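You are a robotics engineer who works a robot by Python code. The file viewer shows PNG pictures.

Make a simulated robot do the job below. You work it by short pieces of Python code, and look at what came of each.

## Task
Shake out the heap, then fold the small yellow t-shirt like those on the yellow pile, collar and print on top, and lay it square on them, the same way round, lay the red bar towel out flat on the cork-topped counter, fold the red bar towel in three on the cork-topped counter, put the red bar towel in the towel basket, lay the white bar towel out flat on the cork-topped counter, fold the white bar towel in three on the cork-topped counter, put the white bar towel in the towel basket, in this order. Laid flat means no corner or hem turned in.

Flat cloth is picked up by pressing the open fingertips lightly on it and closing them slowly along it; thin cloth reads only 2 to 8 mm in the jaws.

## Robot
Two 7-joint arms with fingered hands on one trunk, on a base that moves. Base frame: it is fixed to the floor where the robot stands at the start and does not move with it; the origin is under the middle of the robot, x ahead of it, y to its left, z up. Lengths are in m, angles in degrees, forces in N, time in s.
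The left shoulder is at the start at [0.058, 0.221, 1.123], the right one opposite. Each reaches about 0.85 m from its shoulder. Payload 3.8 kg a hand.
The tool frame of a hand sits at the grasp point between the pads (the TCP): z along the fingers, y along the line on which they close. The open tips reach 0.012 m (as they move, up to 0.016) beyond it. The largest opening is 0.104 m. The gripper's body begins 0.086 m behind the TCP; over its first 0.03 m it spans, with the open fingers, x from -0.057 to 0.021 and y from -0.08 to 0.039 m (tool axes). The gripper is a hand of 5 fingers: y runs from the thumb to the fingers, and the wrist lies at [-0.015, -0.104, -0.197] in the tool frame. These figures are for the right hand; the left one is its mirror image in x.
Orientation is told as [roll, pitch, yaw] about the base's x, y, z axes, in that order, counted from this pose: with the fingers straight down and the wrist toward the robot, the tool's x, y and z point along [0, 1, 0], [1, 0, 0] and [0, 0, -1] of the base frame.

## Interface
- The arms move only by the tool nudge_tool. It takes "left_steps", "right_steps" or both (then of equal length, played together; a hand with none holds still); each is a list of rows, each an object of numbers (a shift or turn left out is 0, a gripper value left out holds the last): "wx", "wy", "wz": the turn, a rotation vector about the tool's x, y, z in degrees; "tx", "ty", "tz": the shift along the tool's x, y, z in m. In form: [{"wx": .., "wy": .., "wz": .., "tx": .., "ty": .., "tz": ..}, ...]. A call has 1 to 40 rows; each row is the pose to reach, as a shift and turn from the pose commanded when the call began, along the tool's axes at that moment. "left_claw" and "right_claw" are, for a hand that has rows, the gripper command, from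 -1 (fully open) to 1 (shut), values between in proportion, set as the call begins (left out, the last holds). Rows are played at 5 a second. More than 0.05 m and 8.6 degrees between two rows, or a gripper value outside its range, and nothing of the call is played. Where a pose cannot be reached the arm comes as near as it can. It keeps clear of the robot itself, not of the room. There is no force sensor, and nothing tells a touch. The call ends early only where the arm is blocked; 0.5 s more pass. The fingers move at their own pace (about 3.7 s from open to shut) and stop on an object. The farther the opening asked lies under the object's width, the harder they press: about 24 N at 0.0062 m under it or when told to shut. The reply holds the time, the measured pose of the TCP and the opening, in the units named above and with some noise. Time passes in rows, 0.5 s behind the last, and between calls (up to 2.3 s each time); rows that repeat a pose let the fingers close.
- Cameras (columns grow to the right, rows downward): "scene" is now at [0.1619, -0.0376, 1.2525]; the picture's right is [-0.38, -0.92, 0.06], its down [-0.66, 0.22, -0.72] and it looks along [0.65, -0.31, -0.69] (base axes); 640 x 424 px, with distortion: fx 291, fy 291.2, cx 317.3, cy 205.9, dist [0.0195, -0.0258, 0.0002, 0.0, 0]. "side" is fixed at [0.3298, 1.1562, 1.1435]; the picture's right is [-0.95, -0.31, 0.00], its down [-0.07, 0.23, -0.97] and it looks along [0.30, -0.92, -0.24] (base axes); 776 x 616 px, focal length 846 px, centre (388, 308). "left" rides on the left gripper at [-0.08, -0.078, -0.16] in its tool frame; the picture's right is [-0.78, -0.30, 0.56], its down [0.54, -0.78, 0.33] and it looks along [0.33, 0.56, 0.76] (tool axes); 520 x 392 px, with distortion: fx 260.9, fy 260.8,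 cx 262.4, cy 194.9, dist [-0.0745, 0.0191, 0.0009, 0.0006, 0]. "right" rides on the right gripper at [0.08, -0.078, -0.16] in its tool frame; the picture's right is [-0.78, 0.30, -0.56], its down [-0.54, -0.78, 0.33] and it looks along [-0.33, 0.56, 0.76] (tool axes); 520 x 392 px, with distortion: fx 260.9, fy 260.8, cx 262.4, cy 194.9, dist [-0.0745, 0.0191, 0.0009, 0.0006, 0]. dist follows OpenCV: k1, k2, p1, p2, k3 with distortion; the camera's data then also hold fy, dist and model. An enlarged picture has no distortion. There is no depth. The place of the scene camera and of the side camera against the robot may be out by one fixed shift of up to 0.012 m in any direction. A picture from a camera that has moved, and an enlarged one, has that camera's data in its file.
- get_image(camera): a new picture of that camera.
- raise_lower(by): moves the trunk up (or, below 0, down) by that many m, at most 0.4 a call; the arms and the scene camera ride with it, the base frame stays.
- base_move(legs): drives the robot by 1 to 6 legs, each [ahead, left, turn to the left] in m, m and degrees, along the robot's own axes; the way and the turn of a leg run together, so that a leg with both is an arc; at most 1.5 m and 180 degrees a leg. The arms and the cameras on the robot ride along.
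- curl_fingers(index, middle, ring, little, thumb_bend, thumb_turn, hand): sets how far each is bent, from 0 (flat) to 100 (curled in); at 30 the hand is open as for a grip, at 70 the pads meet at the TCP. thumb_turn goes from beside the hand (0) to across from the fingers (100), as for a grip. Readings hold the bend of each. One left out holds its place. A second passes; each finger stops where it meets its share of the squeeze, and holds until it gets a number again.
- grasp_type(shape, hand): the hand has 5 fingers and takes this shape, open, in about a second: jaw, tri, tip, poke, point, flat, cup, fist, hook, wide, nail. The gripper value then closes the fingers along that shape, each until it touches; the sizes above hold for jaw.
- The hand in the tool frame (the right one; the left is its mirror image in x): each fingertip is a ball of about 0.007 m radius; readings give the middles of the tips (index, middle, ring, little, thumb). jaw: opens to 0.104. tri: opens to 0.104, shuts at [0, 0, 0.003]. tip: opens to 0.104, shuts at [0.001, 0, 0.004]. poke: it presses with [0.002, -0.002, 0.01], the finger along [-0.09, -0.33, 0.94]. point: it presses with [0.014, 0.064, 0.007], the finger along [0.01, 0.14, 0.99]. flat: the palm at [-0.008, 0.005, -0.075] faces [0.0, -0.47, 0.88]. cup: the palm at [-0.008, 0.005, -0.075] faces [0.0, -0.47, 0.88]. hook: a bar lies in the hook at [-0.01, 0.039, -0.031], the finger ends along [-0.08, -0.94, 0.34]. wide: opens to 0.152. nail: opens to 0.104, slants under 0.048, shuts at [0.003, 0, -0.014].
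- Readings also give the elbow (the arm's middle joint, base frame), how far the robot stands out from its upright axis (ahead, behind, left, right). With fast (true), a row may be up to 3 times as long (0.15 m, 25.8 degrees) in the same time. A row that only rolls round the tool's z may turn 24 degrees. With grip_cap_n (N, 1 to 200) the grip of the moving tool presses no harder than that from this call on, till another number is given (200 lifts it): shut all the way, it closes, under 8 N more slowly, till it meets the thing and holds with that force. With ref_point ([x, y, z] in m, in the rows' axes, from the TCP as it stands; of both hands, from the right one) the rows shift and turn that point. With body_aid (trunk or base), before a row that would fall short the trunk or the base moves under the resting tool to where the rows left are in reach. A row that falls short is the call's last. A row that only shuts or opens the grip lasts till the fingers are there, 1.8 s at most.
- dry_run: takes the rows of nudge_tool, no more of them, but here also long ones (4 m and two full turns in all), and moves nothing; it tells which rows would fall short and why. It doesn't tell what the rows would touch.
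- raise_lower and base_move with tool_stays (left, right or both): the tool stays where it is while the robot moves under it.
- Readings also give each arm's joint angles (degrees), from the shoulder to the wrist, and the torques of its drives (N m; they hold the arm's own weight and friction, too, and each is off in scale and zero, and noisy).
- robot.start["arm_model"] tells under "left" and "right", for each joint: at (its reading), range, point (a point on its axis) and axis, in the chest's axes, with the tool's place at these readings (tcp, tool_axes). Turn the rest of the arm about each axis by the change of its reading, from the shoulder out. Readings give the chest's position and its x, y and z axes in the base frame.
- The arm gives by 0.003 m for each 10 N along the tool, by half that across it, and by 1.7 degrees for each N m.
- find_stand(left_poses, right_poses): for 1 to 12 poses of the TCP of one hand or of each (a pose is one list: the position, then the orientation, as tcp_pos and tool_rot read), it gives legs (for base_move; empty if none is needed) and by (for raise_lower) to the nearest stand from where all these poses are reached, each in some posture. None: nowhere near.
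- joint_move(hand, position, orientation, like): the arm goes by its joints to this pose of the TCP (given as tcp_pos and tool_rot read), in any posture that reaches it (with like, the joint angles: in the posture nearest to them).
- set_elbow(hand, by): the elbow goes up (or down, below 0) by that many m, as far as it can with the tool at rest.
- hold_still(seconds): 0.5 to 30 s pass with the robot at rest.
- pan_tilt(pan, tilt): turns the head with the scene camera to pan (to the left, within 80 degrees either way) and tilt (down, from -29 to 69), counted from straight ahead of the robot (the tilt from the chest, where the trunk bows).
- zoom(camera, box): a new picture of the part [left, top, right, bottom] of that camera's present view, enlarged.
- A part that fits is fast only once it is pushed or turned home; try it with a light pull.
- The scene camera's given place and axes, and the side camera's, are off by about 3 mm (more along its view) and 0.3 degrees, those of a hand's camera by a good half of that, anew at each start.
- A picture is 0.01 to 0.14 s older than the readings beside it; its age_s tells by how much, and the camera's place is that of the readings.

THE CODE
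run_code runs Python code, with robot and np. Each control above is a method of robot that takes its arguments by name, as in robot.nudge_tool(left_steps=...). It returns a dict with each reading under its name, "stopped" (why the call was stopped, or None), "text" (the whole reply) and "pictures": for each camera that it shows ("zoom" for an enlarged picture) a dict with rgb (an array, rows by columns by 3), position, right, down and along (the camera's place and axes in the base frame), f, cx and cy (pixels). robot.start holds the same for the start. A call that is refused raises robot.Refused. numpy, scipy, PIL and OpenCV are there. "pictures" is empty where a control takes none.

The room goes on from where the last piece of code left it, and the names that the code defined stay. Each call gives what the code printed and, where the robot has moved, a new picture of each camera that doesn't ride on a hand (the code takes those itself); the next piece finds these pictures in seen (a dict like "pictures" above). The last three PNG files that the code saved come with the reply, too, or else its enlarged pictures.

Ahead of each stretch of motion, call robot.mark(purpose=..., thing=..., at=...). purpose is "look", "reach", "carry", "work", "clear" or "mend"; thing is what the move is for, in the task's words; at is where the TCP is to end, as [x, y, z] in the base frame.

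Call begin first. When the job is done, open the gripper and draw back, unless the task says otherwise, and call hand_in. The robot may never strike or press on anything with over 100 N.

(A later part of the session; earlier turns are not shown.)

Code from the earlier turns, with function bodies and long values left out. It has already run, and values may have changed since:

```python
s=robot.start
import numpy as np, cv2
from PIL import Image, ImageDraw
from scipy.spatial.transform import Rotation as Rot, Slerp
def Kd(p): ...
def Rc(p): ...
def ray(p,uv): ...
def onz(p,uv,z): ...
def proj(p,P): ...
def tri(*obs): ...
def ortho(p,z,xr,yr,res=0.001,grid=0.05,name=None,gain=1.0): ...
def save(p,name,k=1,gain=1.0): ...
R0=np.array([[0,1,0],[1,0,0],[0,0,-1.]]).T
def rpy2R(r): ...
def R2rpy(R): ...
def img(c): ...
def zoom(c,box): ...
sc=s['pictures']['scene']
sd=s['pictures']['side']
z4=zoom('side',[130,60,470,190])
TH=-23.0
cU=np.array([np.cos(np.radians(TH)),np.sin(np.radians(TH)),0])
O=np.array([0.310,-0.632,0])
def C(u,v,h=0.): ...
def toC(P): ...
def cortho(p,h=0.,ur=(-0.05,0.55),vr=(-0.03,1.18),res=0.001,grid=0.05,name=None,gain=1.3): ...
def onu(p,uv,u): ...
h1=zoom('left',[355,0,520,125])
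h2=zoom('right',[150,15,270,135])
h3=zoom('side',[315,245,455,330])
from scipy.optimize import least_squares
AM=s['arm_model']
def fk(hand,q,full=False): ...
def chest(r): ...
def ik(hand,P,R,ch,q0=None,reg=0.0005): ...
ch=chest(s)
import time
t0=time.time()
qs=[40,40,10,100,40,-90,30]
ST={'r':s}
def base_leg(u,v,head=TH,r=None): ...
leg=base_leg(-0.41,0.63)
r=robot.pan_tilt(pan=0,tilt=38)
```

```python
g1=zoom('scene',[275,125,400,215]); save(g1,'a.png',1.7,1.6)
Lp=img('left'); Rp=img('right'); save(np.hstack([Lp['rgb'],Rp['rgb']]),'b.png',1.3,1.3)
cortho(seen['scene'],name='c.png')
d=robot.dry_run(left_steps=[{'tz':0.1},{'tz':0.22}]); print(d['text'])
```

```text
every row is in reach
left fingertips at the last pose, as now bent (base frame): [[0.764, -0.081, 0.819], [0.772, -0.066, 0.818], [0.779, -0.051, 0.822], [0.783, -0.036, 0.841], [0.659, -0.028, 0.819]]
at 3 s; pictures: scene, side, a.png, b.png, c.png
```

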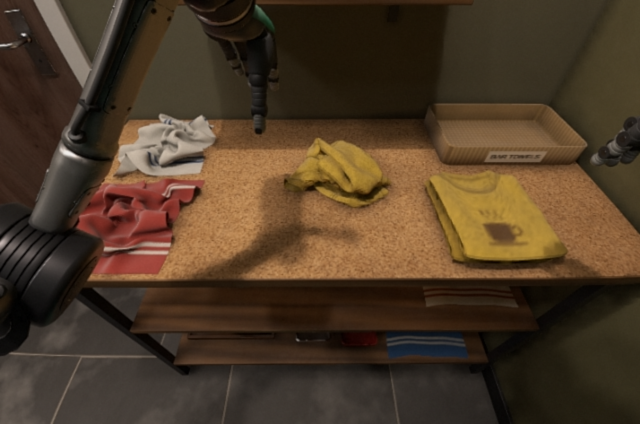

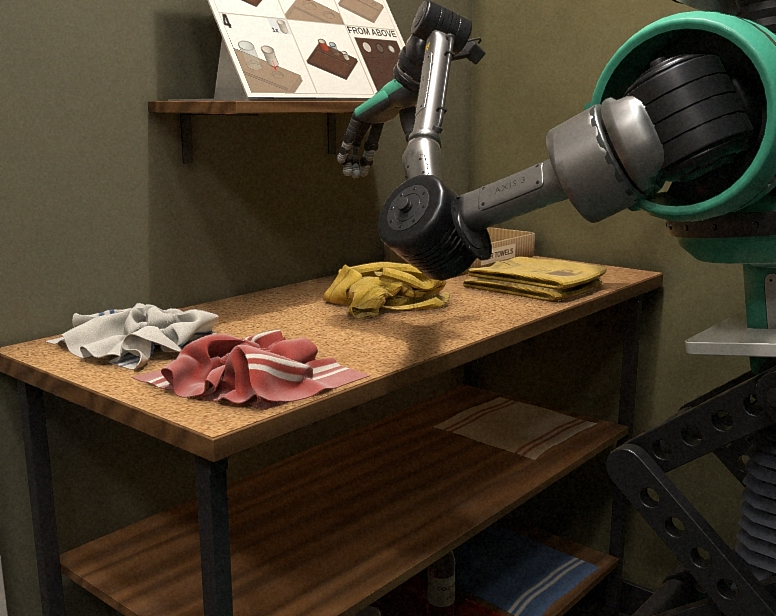

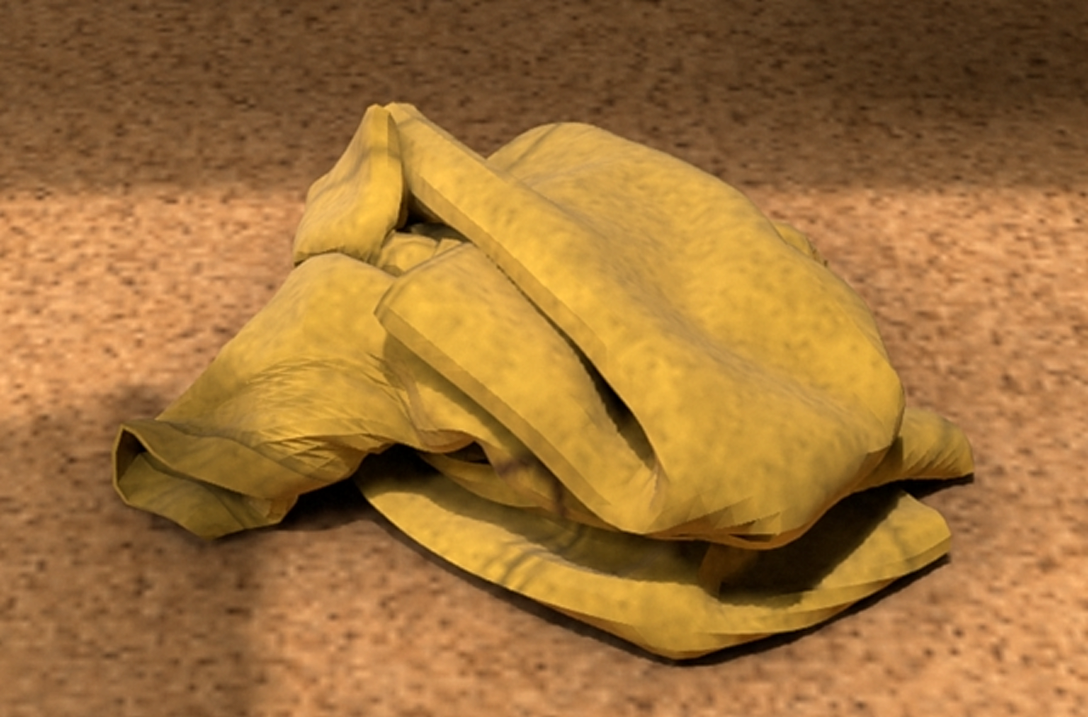

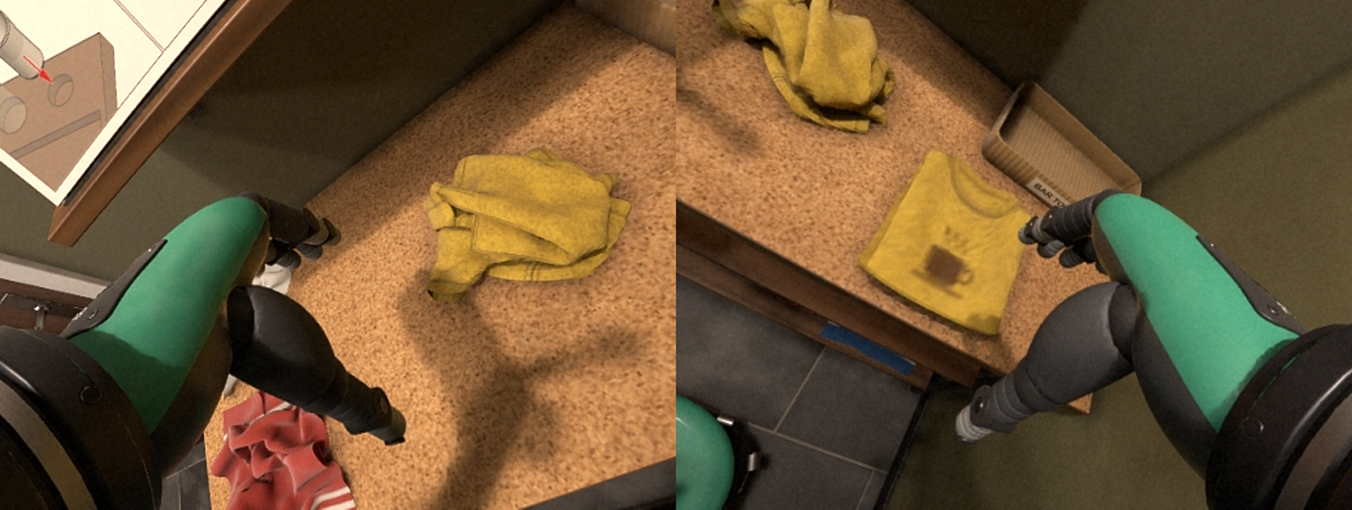

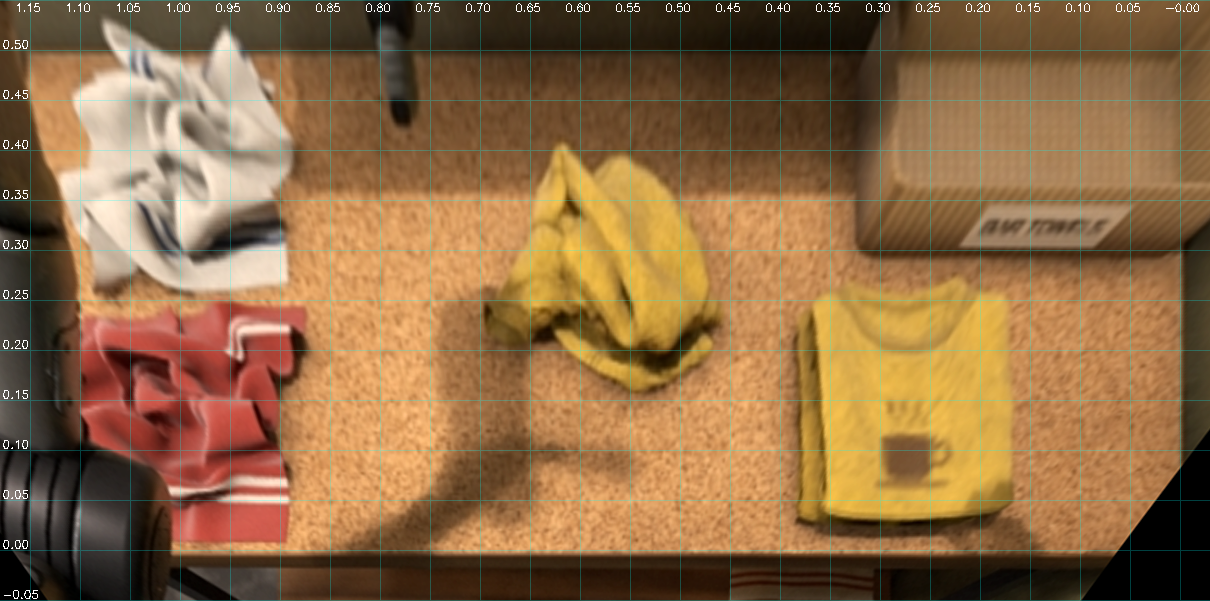

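```python
g2=zoom('left',[320,100,495,245]); save(g2,'a.png',2.2,1.5)
g3=zoom('right',[20,0,180,110]); save(g3,'b.png',2.0,1.5)
g4=zoom('side',[315,245,455,330])
```

```text
at 3 s; pictures: a.png, b.png
```

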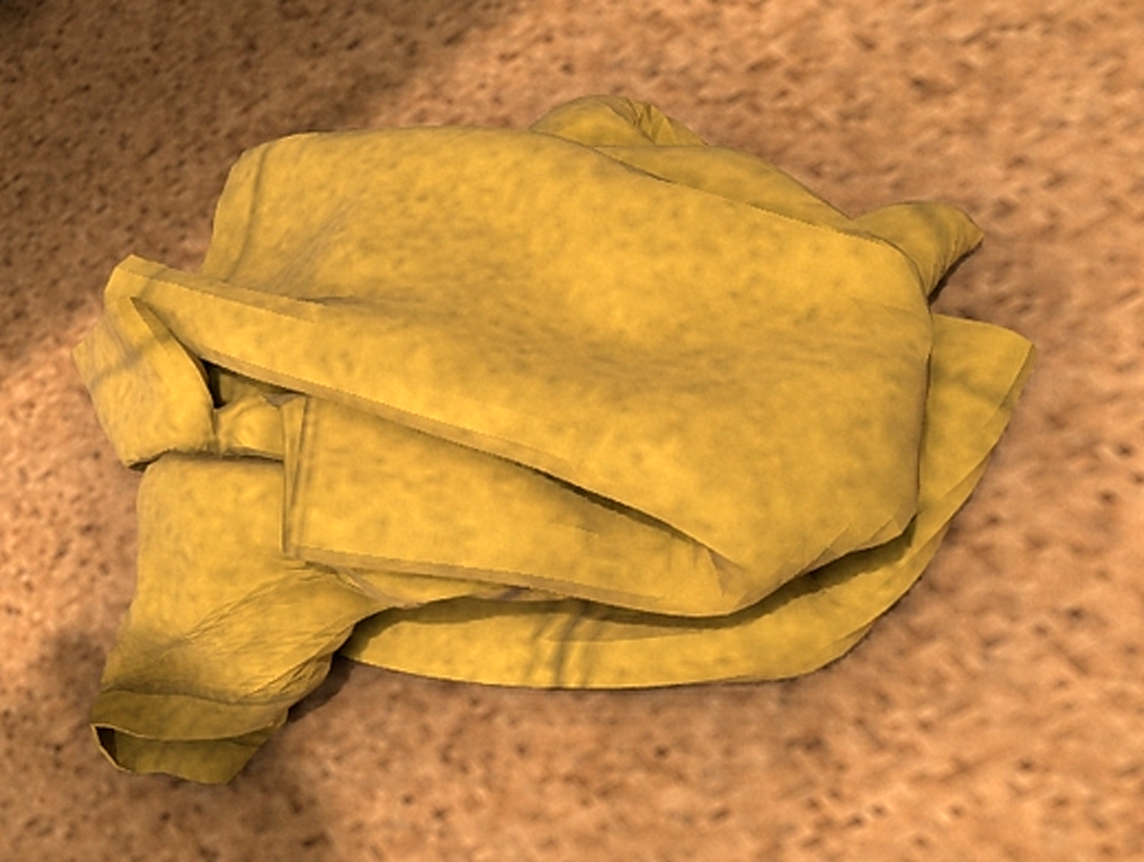

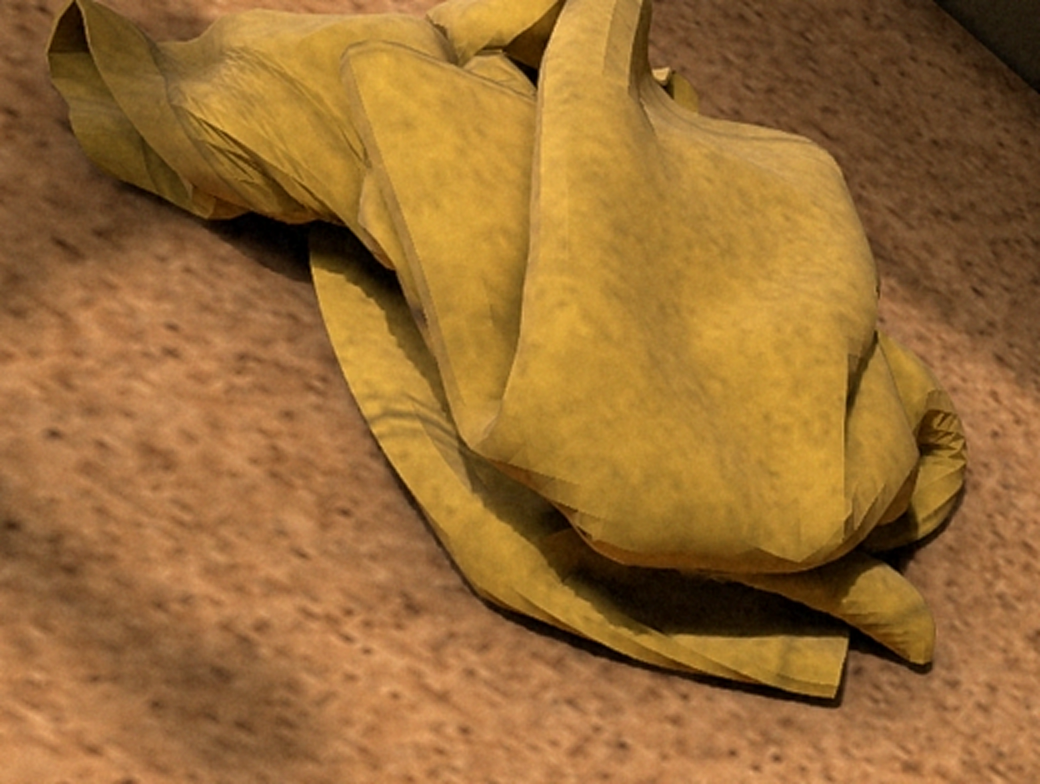

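```python
def T(*obs):
    X,e=tri(*[(p,(uv[0]/k,uv[1]/k)) for p,uv,k in obs]); return toC(X),e
print('A',T((g1,(377,313),1.7),(g2,(288,555),2.2),(g3,(345,57),2.0),(g4,(447,270),1.2)))
print('A lr',T((g2,(288,555),2.2),(g3,(345,57),2.0)))
print('A sc/side',T((g1,(377,313),1.7),(g4,(447,270),1.2)))
print('fold pt',T((g1,(655,530),1.7),(g2,(730,612),2.2),(g3,(475,450),2.0)))
print('peak',T((g1,(378,106),1.7),(g2,(133,298),2.2),(g4,(202,220),1.2)))
print('hem peak2',T((g1,(400,104),1.7),(g2,(130,258),2.2),(g4,(163,255),1.2)))
print('hem far',T((g1,(555,124),1.7),(g2,(250,150),2.2),(g3,(822,145),2.0)))
print('cuff R',T((g1,(948,545),1.7),(g2,(1033,345),2.2),(g3,(838,697),2.0)))
print('cuff L',T((g1,(122,426),1.7),(g2,(93,725),2.2),(g4,(245,500),1.2)))
print('cuff L low',T((g1,(205,538),1.7),(g2,(228,783),2.2)))
print('under A',T((g1,(500,470),1.7),(g2,(490,597),2.2),(g4,(620,385),1.2)))
print('sleeve top',T((g1,(330,255),1.7),(g2,(160,458),2.2),(g3,(250,14),2.0)))
```

```text
A (array([0.2202, 0.6223, 0.0665]), [0.0031, 0.0034, 0.003, 0.0033])
A lr (array([0.2153, 0.6192, 0.0739]), [0.0016, 0.0016])
A sc/side (array([0.2207, 0.6232, 0.0657]), [0.003, 0.003])
fold pt (array([0.1653, 0.5546, 0.0428]), [0.0032, 0.0001, 0.0033])
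peak (array([0.3058, 0.6199, 0.0672]), [0.0017, 0.0046, 0.0041])
hem peak2 (array([0.3261, 0.614 , 0.0544]), [0.0016, 0.0037, 0.0039])
hem far (array([0.341 , 0.5687, 0.0397]), [0.0033, 0.0002, 0.0034])
cuff R (array([0.1944, 0.4701, 0.0088]), [0.0039, 0.0014, 0.0035])
cuff L (array([0.2268, 0.6907, 0.0194]), [0.0012, 0.0021, 0.0023])
cuff L low (array([0.1989, 0.6682, 0.0025]), [0.0006, 0.0006])
under A (array([0.1944, 0.5901, 0.0355]), [0.0029, 0.0016, 0.0017])
sleeve top (array([0.238 , 0.6373, 0.0674]), [0.0029, 0.0172, 0.0181])
at 3 s; pictures: none, as the robot has not moved
```

```python
from scipy.interpolate import PchipInterpolator
def RC(yaw=0,pitch=0,roll=0):
    return Rot.from_euler('ZYX',[TH+yaw,-pitch,roll],degrees=True).as_matrix()@R0
def ypr(R):
    a=Rot.from_matrix(R@R0.T).as_euler('ZYX',degrees=True); return np.array([a[0]-TH,-a[1],a[2]]).round(1)
CMD={}
def sync(r=None,hands=('left','right')):
    r=r or ST['r']
    for h in hands: CMD[h]=(np.array(r[h+'_tcp_pos'],float),rpy2R(r[h+'_tool_rot']))
sync()
def claw(w): return float(np.clip(1-2*w/0.104,-1,1))
def W(u,v,h,yaw=0,pitch=0,roll=0): return (C(u,v,h),RC(yaw,pitch,roll))
def back(w,d): return (w[0]-w[1][:,2]*d,w[1])
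def path(hand,wps,ts):
    pts=[CMD[hand]]+list(wps); P=np.array([p[0] for p in pts])
    R_0=pts[0][1]; rv=np.array([Rot.from_matrix(R_0.T@p[1]).as_rotvec() for p in pts])
    return PchipInterpolator(ts,np.c_[P,rv]),R_0
def status(r=None,hands=('left','right')):
    r=r or ST['r']
    for h in hands:
        P=np.array(r[h+'_tcp_pos']); 
        print(h,'tcp',toC(P),'ypr',ypr(rpy2R(r[h+'_tool_rot'])),'err',((P-CMD[h][0])*1000).round(1),'open',r[h+'_opening'],'elb',toC(r[h+'_elbow']).round(2),'q',np.round(r[h+'_joint angles']).astype(int).tolist())
def tips(h,r=None):
    r=r or ST['r']; P=np.array(r[h+'_tcp_pos']); R=rpy2R(r[h+'_tool_rot'])
    return np.array([toC(P+R@np.array(t)) for t in r[h+'_fingertips']])
def rows_for(hand,poses):
    P0,R_0=CMD[hand]; out=[]
    for P,R in poses:
        t=R_0.T@(P-P0); w=np.degrees(Rot.from_matrix(R_0.T@R).as_rotvec())
        out.append(dict(tx=float(t[0]),ty=float(t[1]),tz=float(t[2]),wx=float(w[0]),wy=float(w[1]),wz=float(w[2])))
    return out
def plan(left=None,right=None,v=0.2,w=36,ease=True):
    H={k:x for k,x in (('left',left),('right',right)) if x is not None}
    n=max(len(x) for x in H.values()); assert all(len(x)==n for x in H.values())
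    vs=np.broadcast_to(v,(n,)); dts=[]
    for i in range(n):
        dt=0.1
        for h,x in H.items():
            a=CMD[h] if i==0 else x[i-1]; b=x[i]
            dt=max(dt,np.linalg.norm(b[0]-a[0])/vs[i],np.degrees(Rot.from_matrix(a[1].T@b[1]).magnitude())/w)
        dts.append(dt)
    ts=np.r_[0,np.cumsum(dts)]; N=max(1,int(np.ceil(ts[-1]/0.2)))+(1 if ease and ts[-1]>0.5 else 0)
    while True:
        wt=np.ones(N)
        if ease and N>=4: wt[0]=0.55; wt[-1]=0.5
        tt=np.cumsum(wt)/wt.sum()*ts[-1]; out={}; ok=True
        for h,x in H.items():
            f,R_0=path(h,x,ts); y=f(np.minimum(tt,ts[-1])); ps=[(a[:3],R_0@Rot.from_rotvec(a[3:]).as_matrix()) for a in y]
            pr=[CMD[h]]+ps
            for a,b in zip(pr[:-1],pr[1:]):
                if np.linalg.norm(a[0]-b[0])>0.049 or np.degrees(Rot.from_matrix(a[1].T@b[1]).magnitude())>8.4: ok=False
            out[h]=ps
        if ok: return out
        N+=1
def play(ps,lw=None,rw=None,quiet=False,dry=False,**kw):
    args={h+'_steps':rows_for(h,p) for h,p in ps.items()}
    if dry:
        d=robot.dry_run(**args); print('dry',len(list(ps.values())[0]),'rows:',d['text'].split('fingertips')[0][:600]); return d
    for h,wd in (('left',lw),('right',rw)):
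        if wd is not None: args[h+'_claw']=claw(wd)
    r=robot.nudge_tool(**args,**kw); ST['r']=r
    for h,p in ps.items(): CMD[h]=p[-1]
    if r['stopped']:
        print('STOPPED',r['stopped']); status(r); sync(r,tuple(ps)); raise RuntimeError('stopped: '+r['text'][:400])
    if not quiet: print('t',r['t']); status(r,tuple(ps))
    return r
def move(left=None,right=None,lw=None,rw=None,v=0.2,w=36,hold=0,quiet=False,dry=False,ease=True,**kw):
    ps=plan(left,right,v,w,ease)
    ps={h:p+[p[-1]]*hold for h,p in ps.items()}
    return play(ps,lw,rw,quiet,dry,**kw)
def grip(lw=None,rw=None,n=1,**kw):
    ps={h:[CMD[h]]*n for h,wd in (('left',lw),('right',rw)) if wd is not None}
    return play(ps,lw,rw,**kw)
def mark(p,thing,w): robot.mark(purpose=p,thing=thing,at=[round(float(a),3) for a in (w[0] if isinstance(w,tuple) else w)])
SH='small yellow t-shirt'
gA=W(0.220,0.597,0.058,-38,38)
pre=back(gA,0.055)
move(left=[pre,gA],dry=True)
mark('reach',SH,gA)
r=move(left=[pre],lw=0.05)
print(r['left_fingertips'],tips('left'), list(r['pictures']))
Lp=img('left'); save(Lp,'a.png',2,1.4)
save(zoom('side',[270,170,490,335]),'b.png',1,1.5)
```

```text
dry 14 rows: every row is in reach
left 
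t 5.6
left tcp [0.1939 0.6177 0.1013] ypr [-37.9  38.   -0.1] err [ 0.4 -0.4 -0. ] open 0.0499 elb [-0.2   0.96  0.1 ] q [40, 28, -39, 105, 31, -35, 11]
[[-0.0064, 0.0324, 0.004], [0.0116, 0.031, 0.0038], [0.0274, 0.0332, 0.0001], [0.0421, 0.0353, -0.0122], [0.0001, -0.0325, 0.0029]] [[0.212  0.5954 0.1181]
 [0.2221 0.6104 0.1174]
 [0.2314 0.6231 0.1216]
 [0.2358 0.6384 0.1326]
 [0.1751 0.6324 0.079 ]] []
at 6 s; pictures: scene, side, a.png, b.png
```

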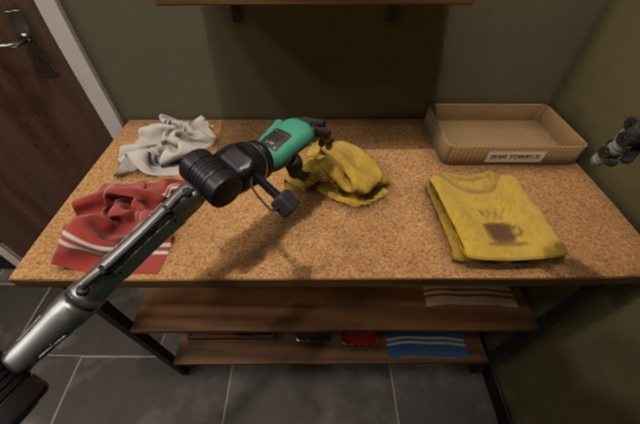

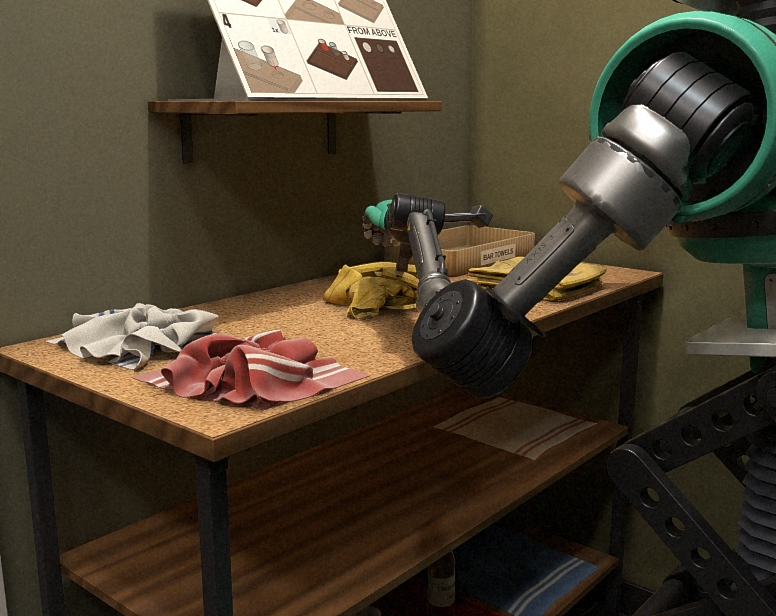

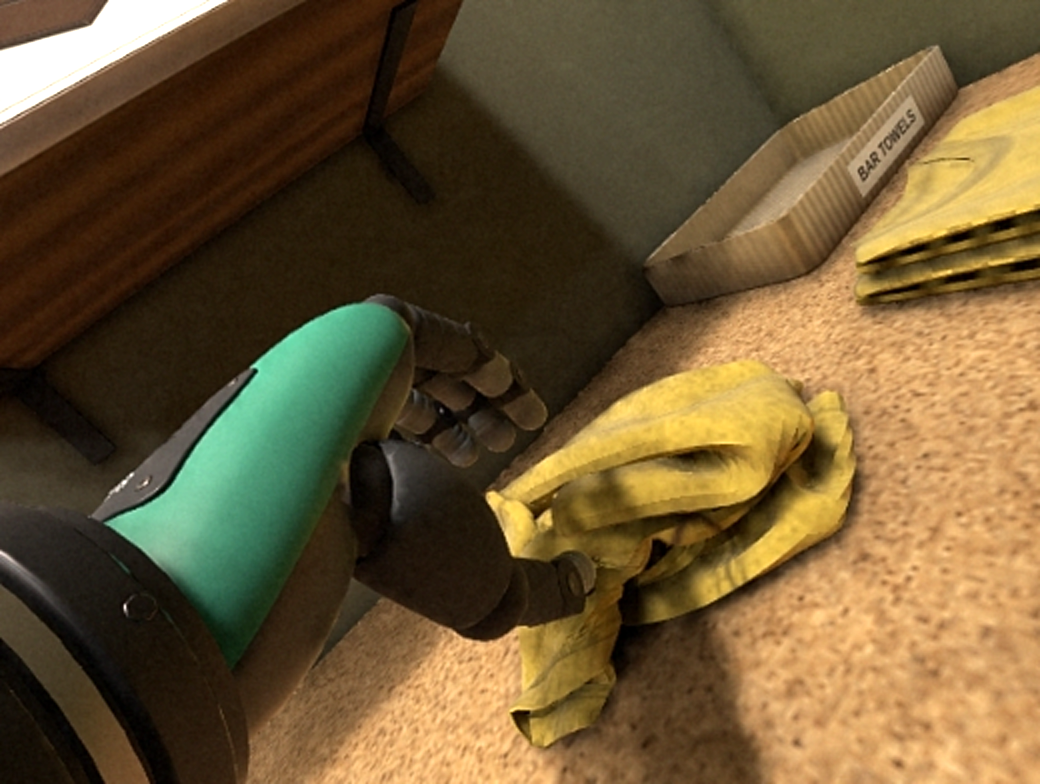

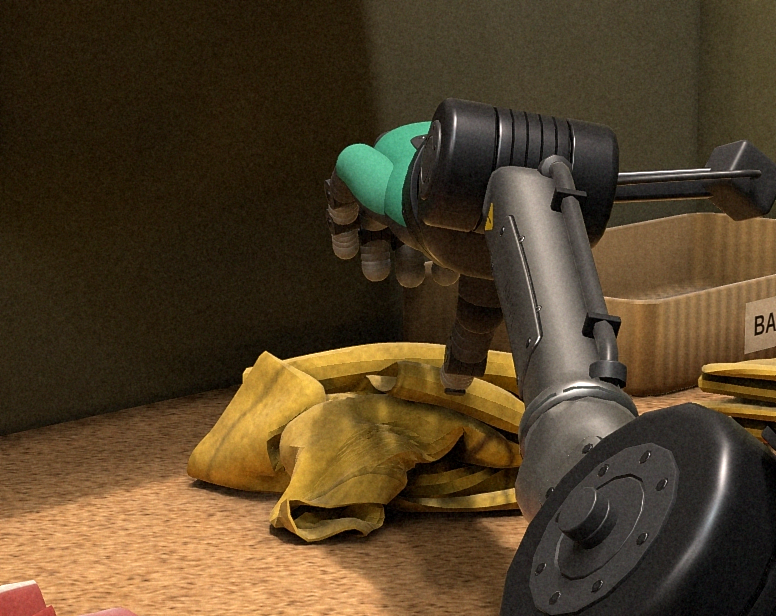

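```python
def draw(p,pts,k=1,gain=1.4,name=None,rad=0.007):
    im=cv2.resize(p['rgb'],None,fx=k,fy=k,interpolation=cv2.INTER_CUBIC); im=np.clip(im.astype(float)*gain,0,255).astype(np.uint8)
    for i,c in enumerate(pts):
        P=C(*c); uv=proj(p,P)[0]*k+(k-1)/2; d=(P-p['position'])@np.array(p['along'])
        if abs(uv).max()<5000:
            cv2.circle(im,tuple(np.round(uv).astype(int).tolist()),max(2,int(rad*p['f']*k/d)),(0,255,255),1); cv2.putText(im,str(i),tuple((np.round(uv).astype(int)+3).tolist()),0,0.45,(0,255,255),1)
    if name: Image.fromarray(im).save(name)
    return im
a1=zoom('left',[230,180,380,330]); a2=zoom('side',[340,235,440,315])
pts=list(tips('left'))+[(0.218,0.621,0.066),(0.220,0.597,0.058)]
draw(a1,pts,2,1.5,'a.png'); draw(a2,pts,1.3,1.7,'b.png');
```

```text
at 6 s; pictures: a.png, b.png
```

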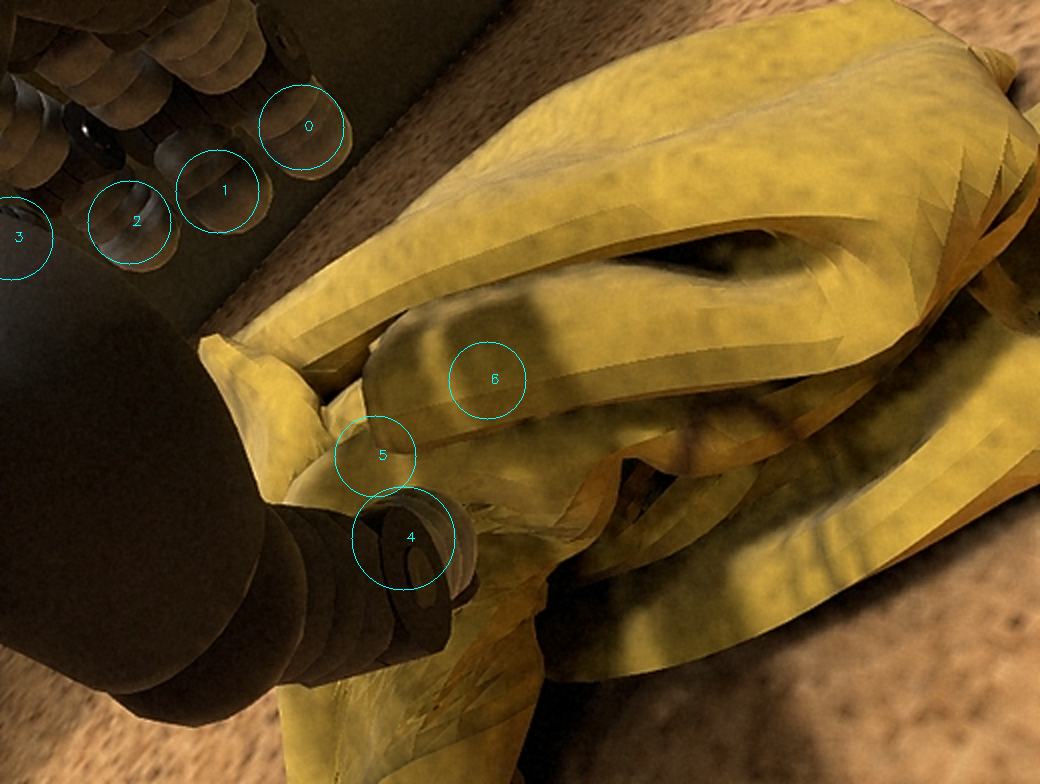

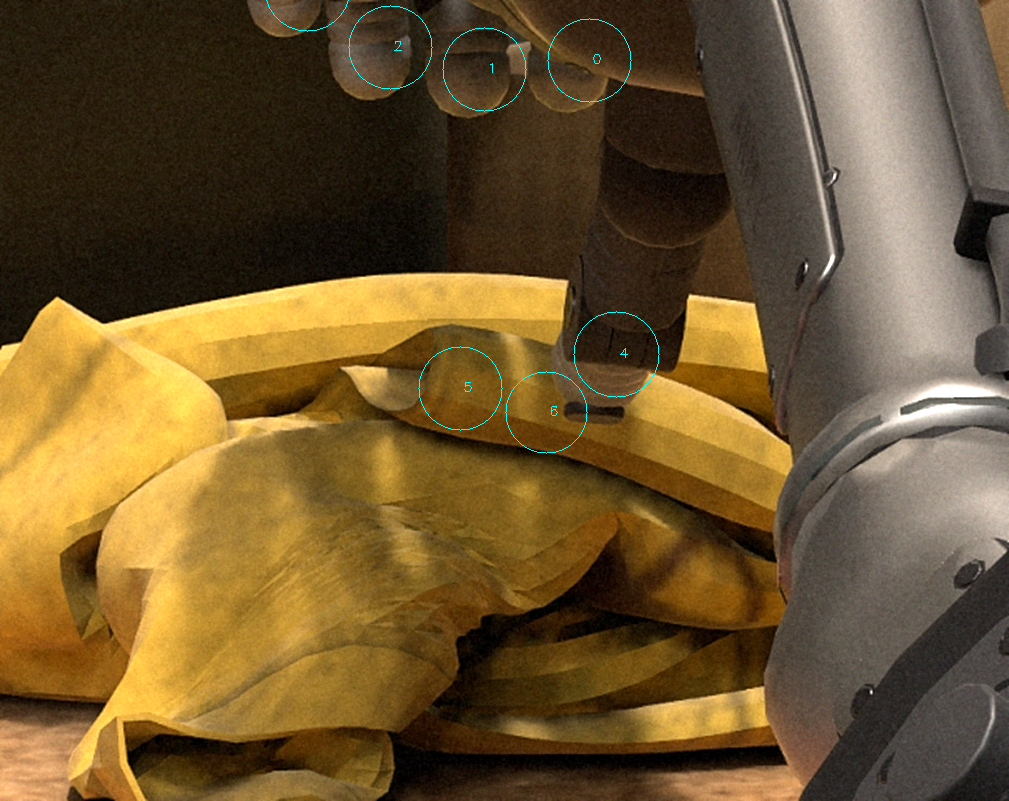

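```python
g0=W(0.2125,0.602,0.070,-38,38); gA=W(0.222,0.595,0.058,-38,38)
mark('reach',SH,gA)
move(left=[g0],v=0.08)
r=move(left=[gA],lw=0,v=0.012,hold=5)
print(r['left_fingertips'])
a1=zoom('left',[200,140,400,340]); save(a1,'a.png',2,1.6); save(zoom('side',[320,220,460,325]),'b.png',1.2,1.6)
```

```text
t 6.9
left tcp [0.2128 0.6017 0.0701] ypr [-37.8  38.   -0.2] err [ 0.2 -0.4  0.1] open 0.0499 elb [-0.19  0.94  0.1 ] q [41, 24, -41, 97, 30, -30, 9]
t 9.7
left tcp [0.2215 0.5948 0.0586] ypr [-37.7  38.   -0.3] err [-0.5  0.   0.6] open 0.0 elb [-0.18  0.94  0.1 ] q [42, 22, -42, 93, 30, -28, 8]
[[-0.0065, 0.0074, 0.0054], [0.0104, 0.0046, 0.0047], [0.0266, 0.0015, 0.0008], [0.0429, 0.0011, -0.0124], [-0.0008, -0.0094, 0.0041]]
at 10 s; pictures: scene, side, a.png, b.png
```

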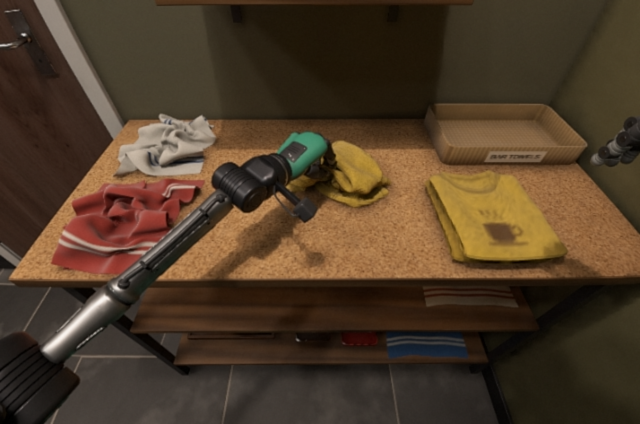

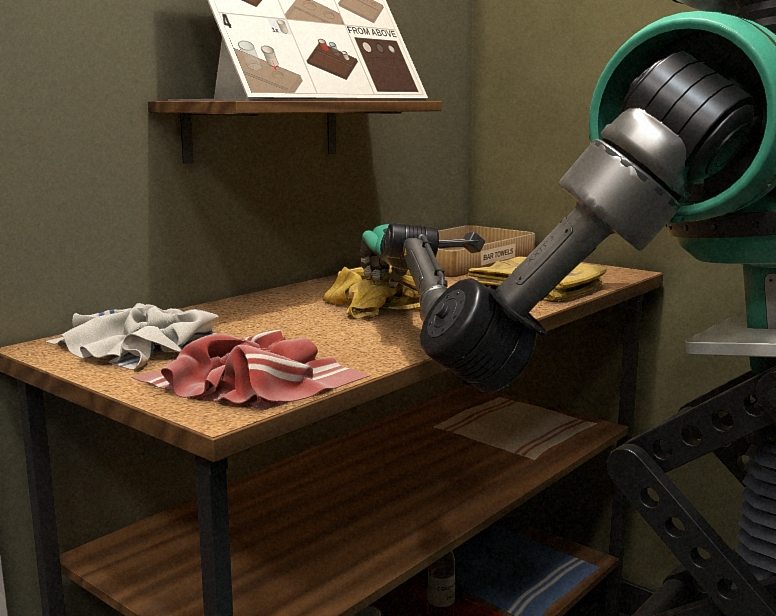

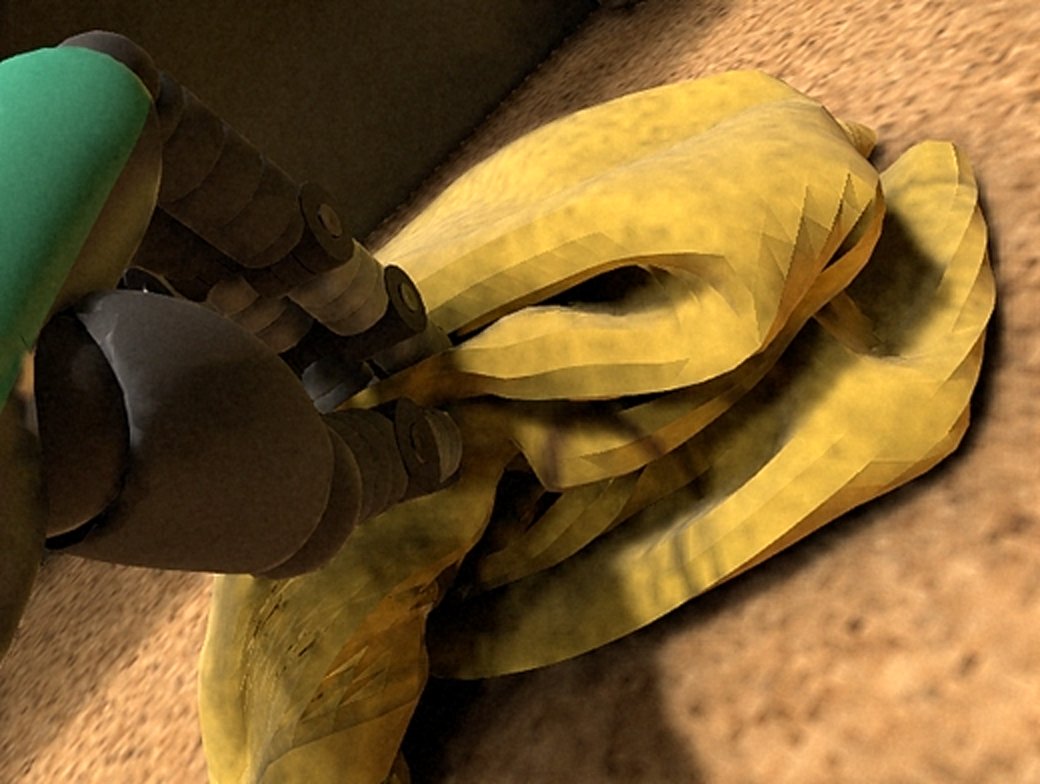

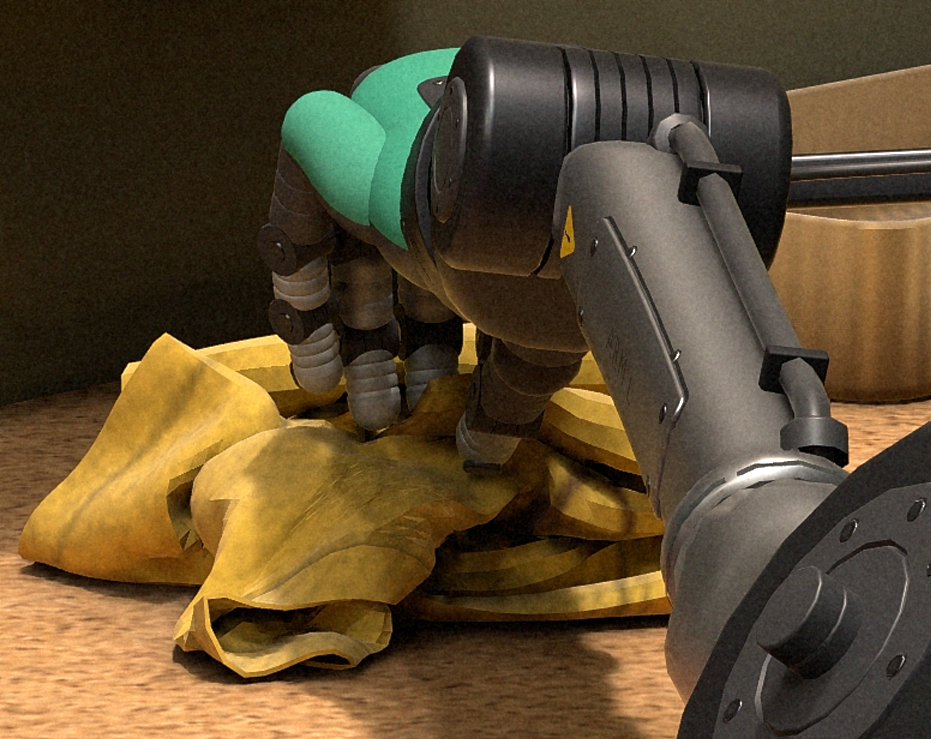

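```python
w1=W(0.20,0.615,0.13,-38,38); w2=W(0.14,0.66,0.29,-38,38)
mark('work',SH,w2)
r=move(left=[w1,w2],v=0.16)
save(zoom('scene',[150,0,470,240]),'a.png',1.7,1.6)
Lp=img('left'); Rp=img('right'); save(np.hstack([Lp['rgb'],Rp['rgb']]),'b.png',1.3,1.3)
save(zoom('side',[280,90,560,335]),'c.png',1.2,1.6)
```

```text
t 12.1
left tcp [0.1401 0.6601 0.2907] ypr [-38.1  37.8   0.2] err [0.1 0.1 0.7] open 0.0 elb [-0.16  1.    0.16] q [55, 34, -28, 123, 45, -62, 18]
at 13 s; pictures: scene, side, a.png, b.png, c.png
```

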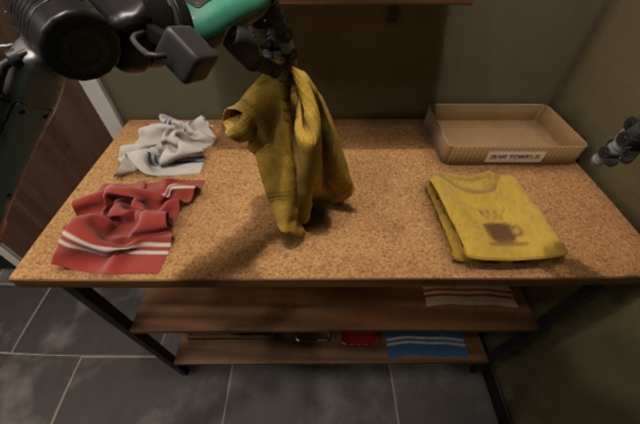

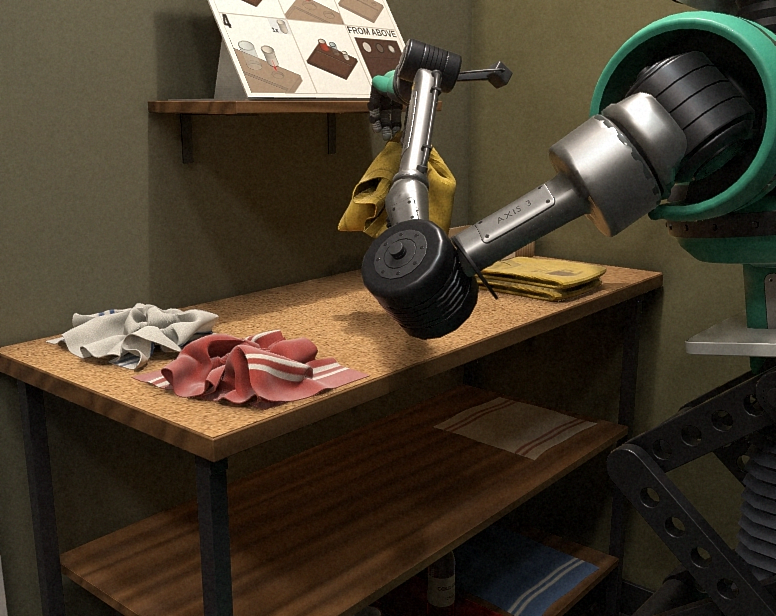

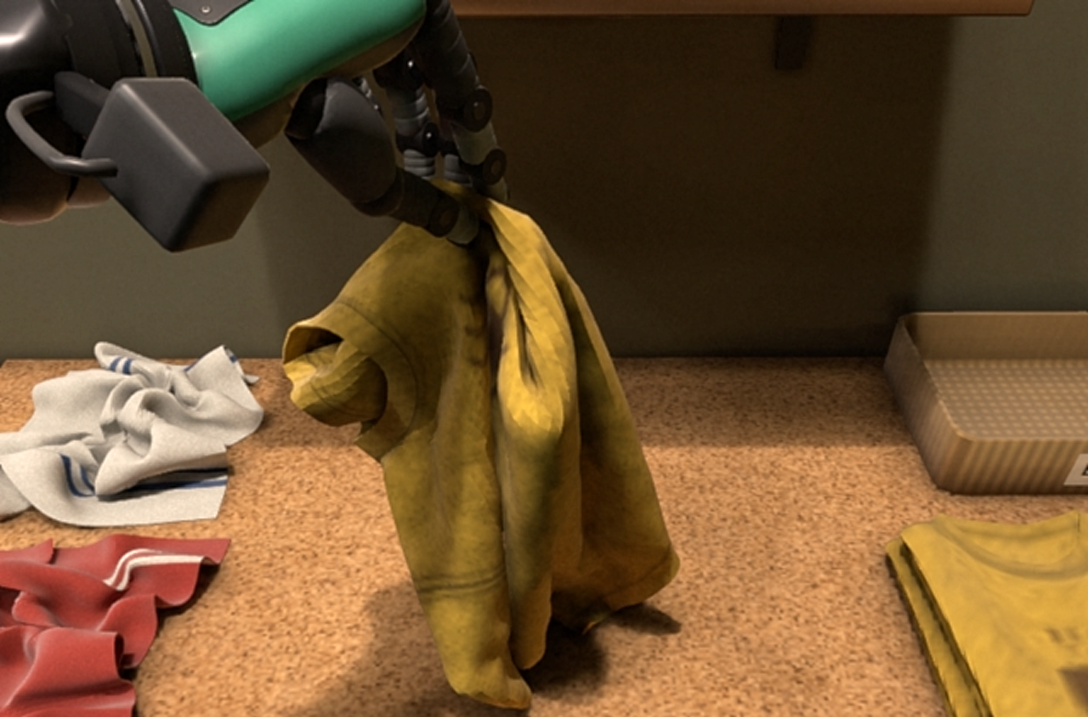

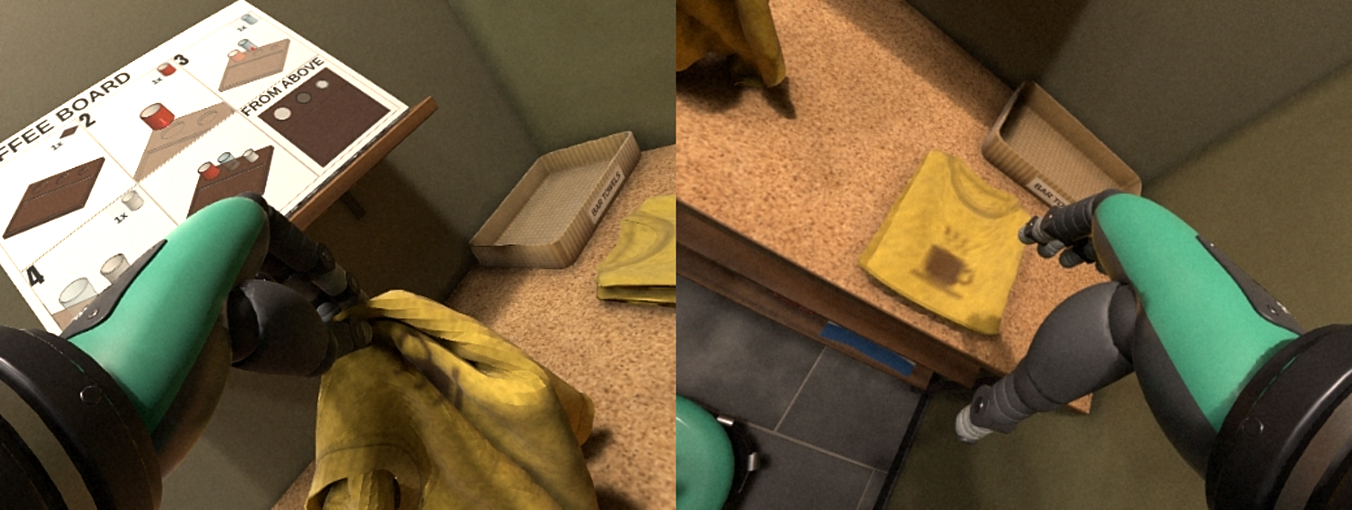

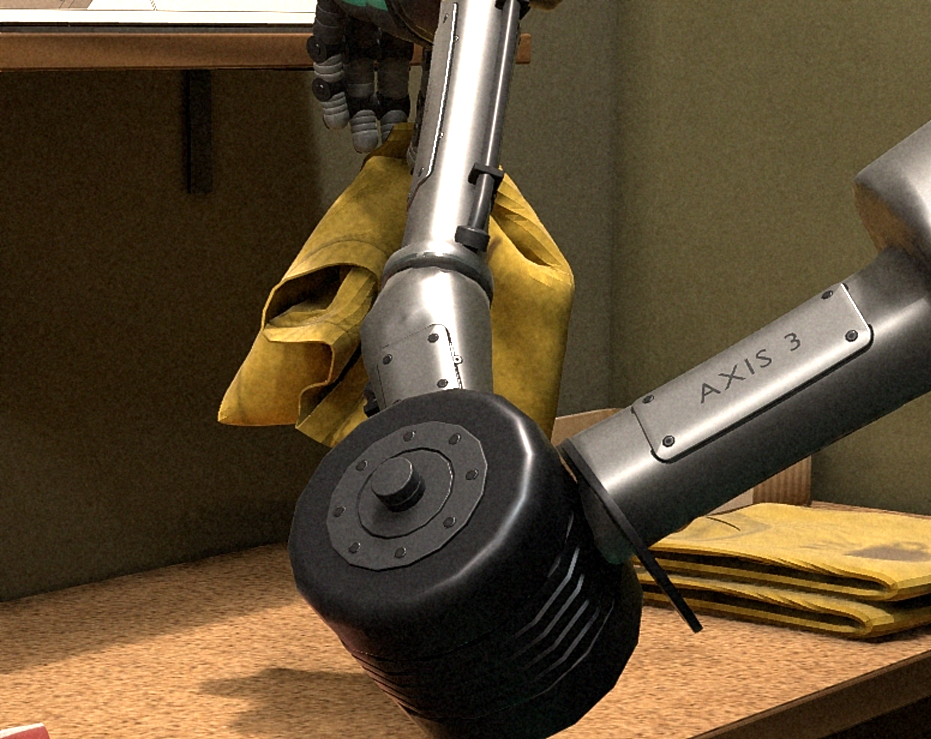

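```python
b1=zoom('scene',[215,110,375,245]); save(b1,'a.png',1.8,2.0)
b2=zoom('right',[0,0,130,100]); save(b2,'b.png',2,2.2)
b3=zoom('left',[230,200,480,392]); save(b3,'c.png',2,1.8)
```

```text
at 13 s; pictures: a.png, b.png, c.png
```

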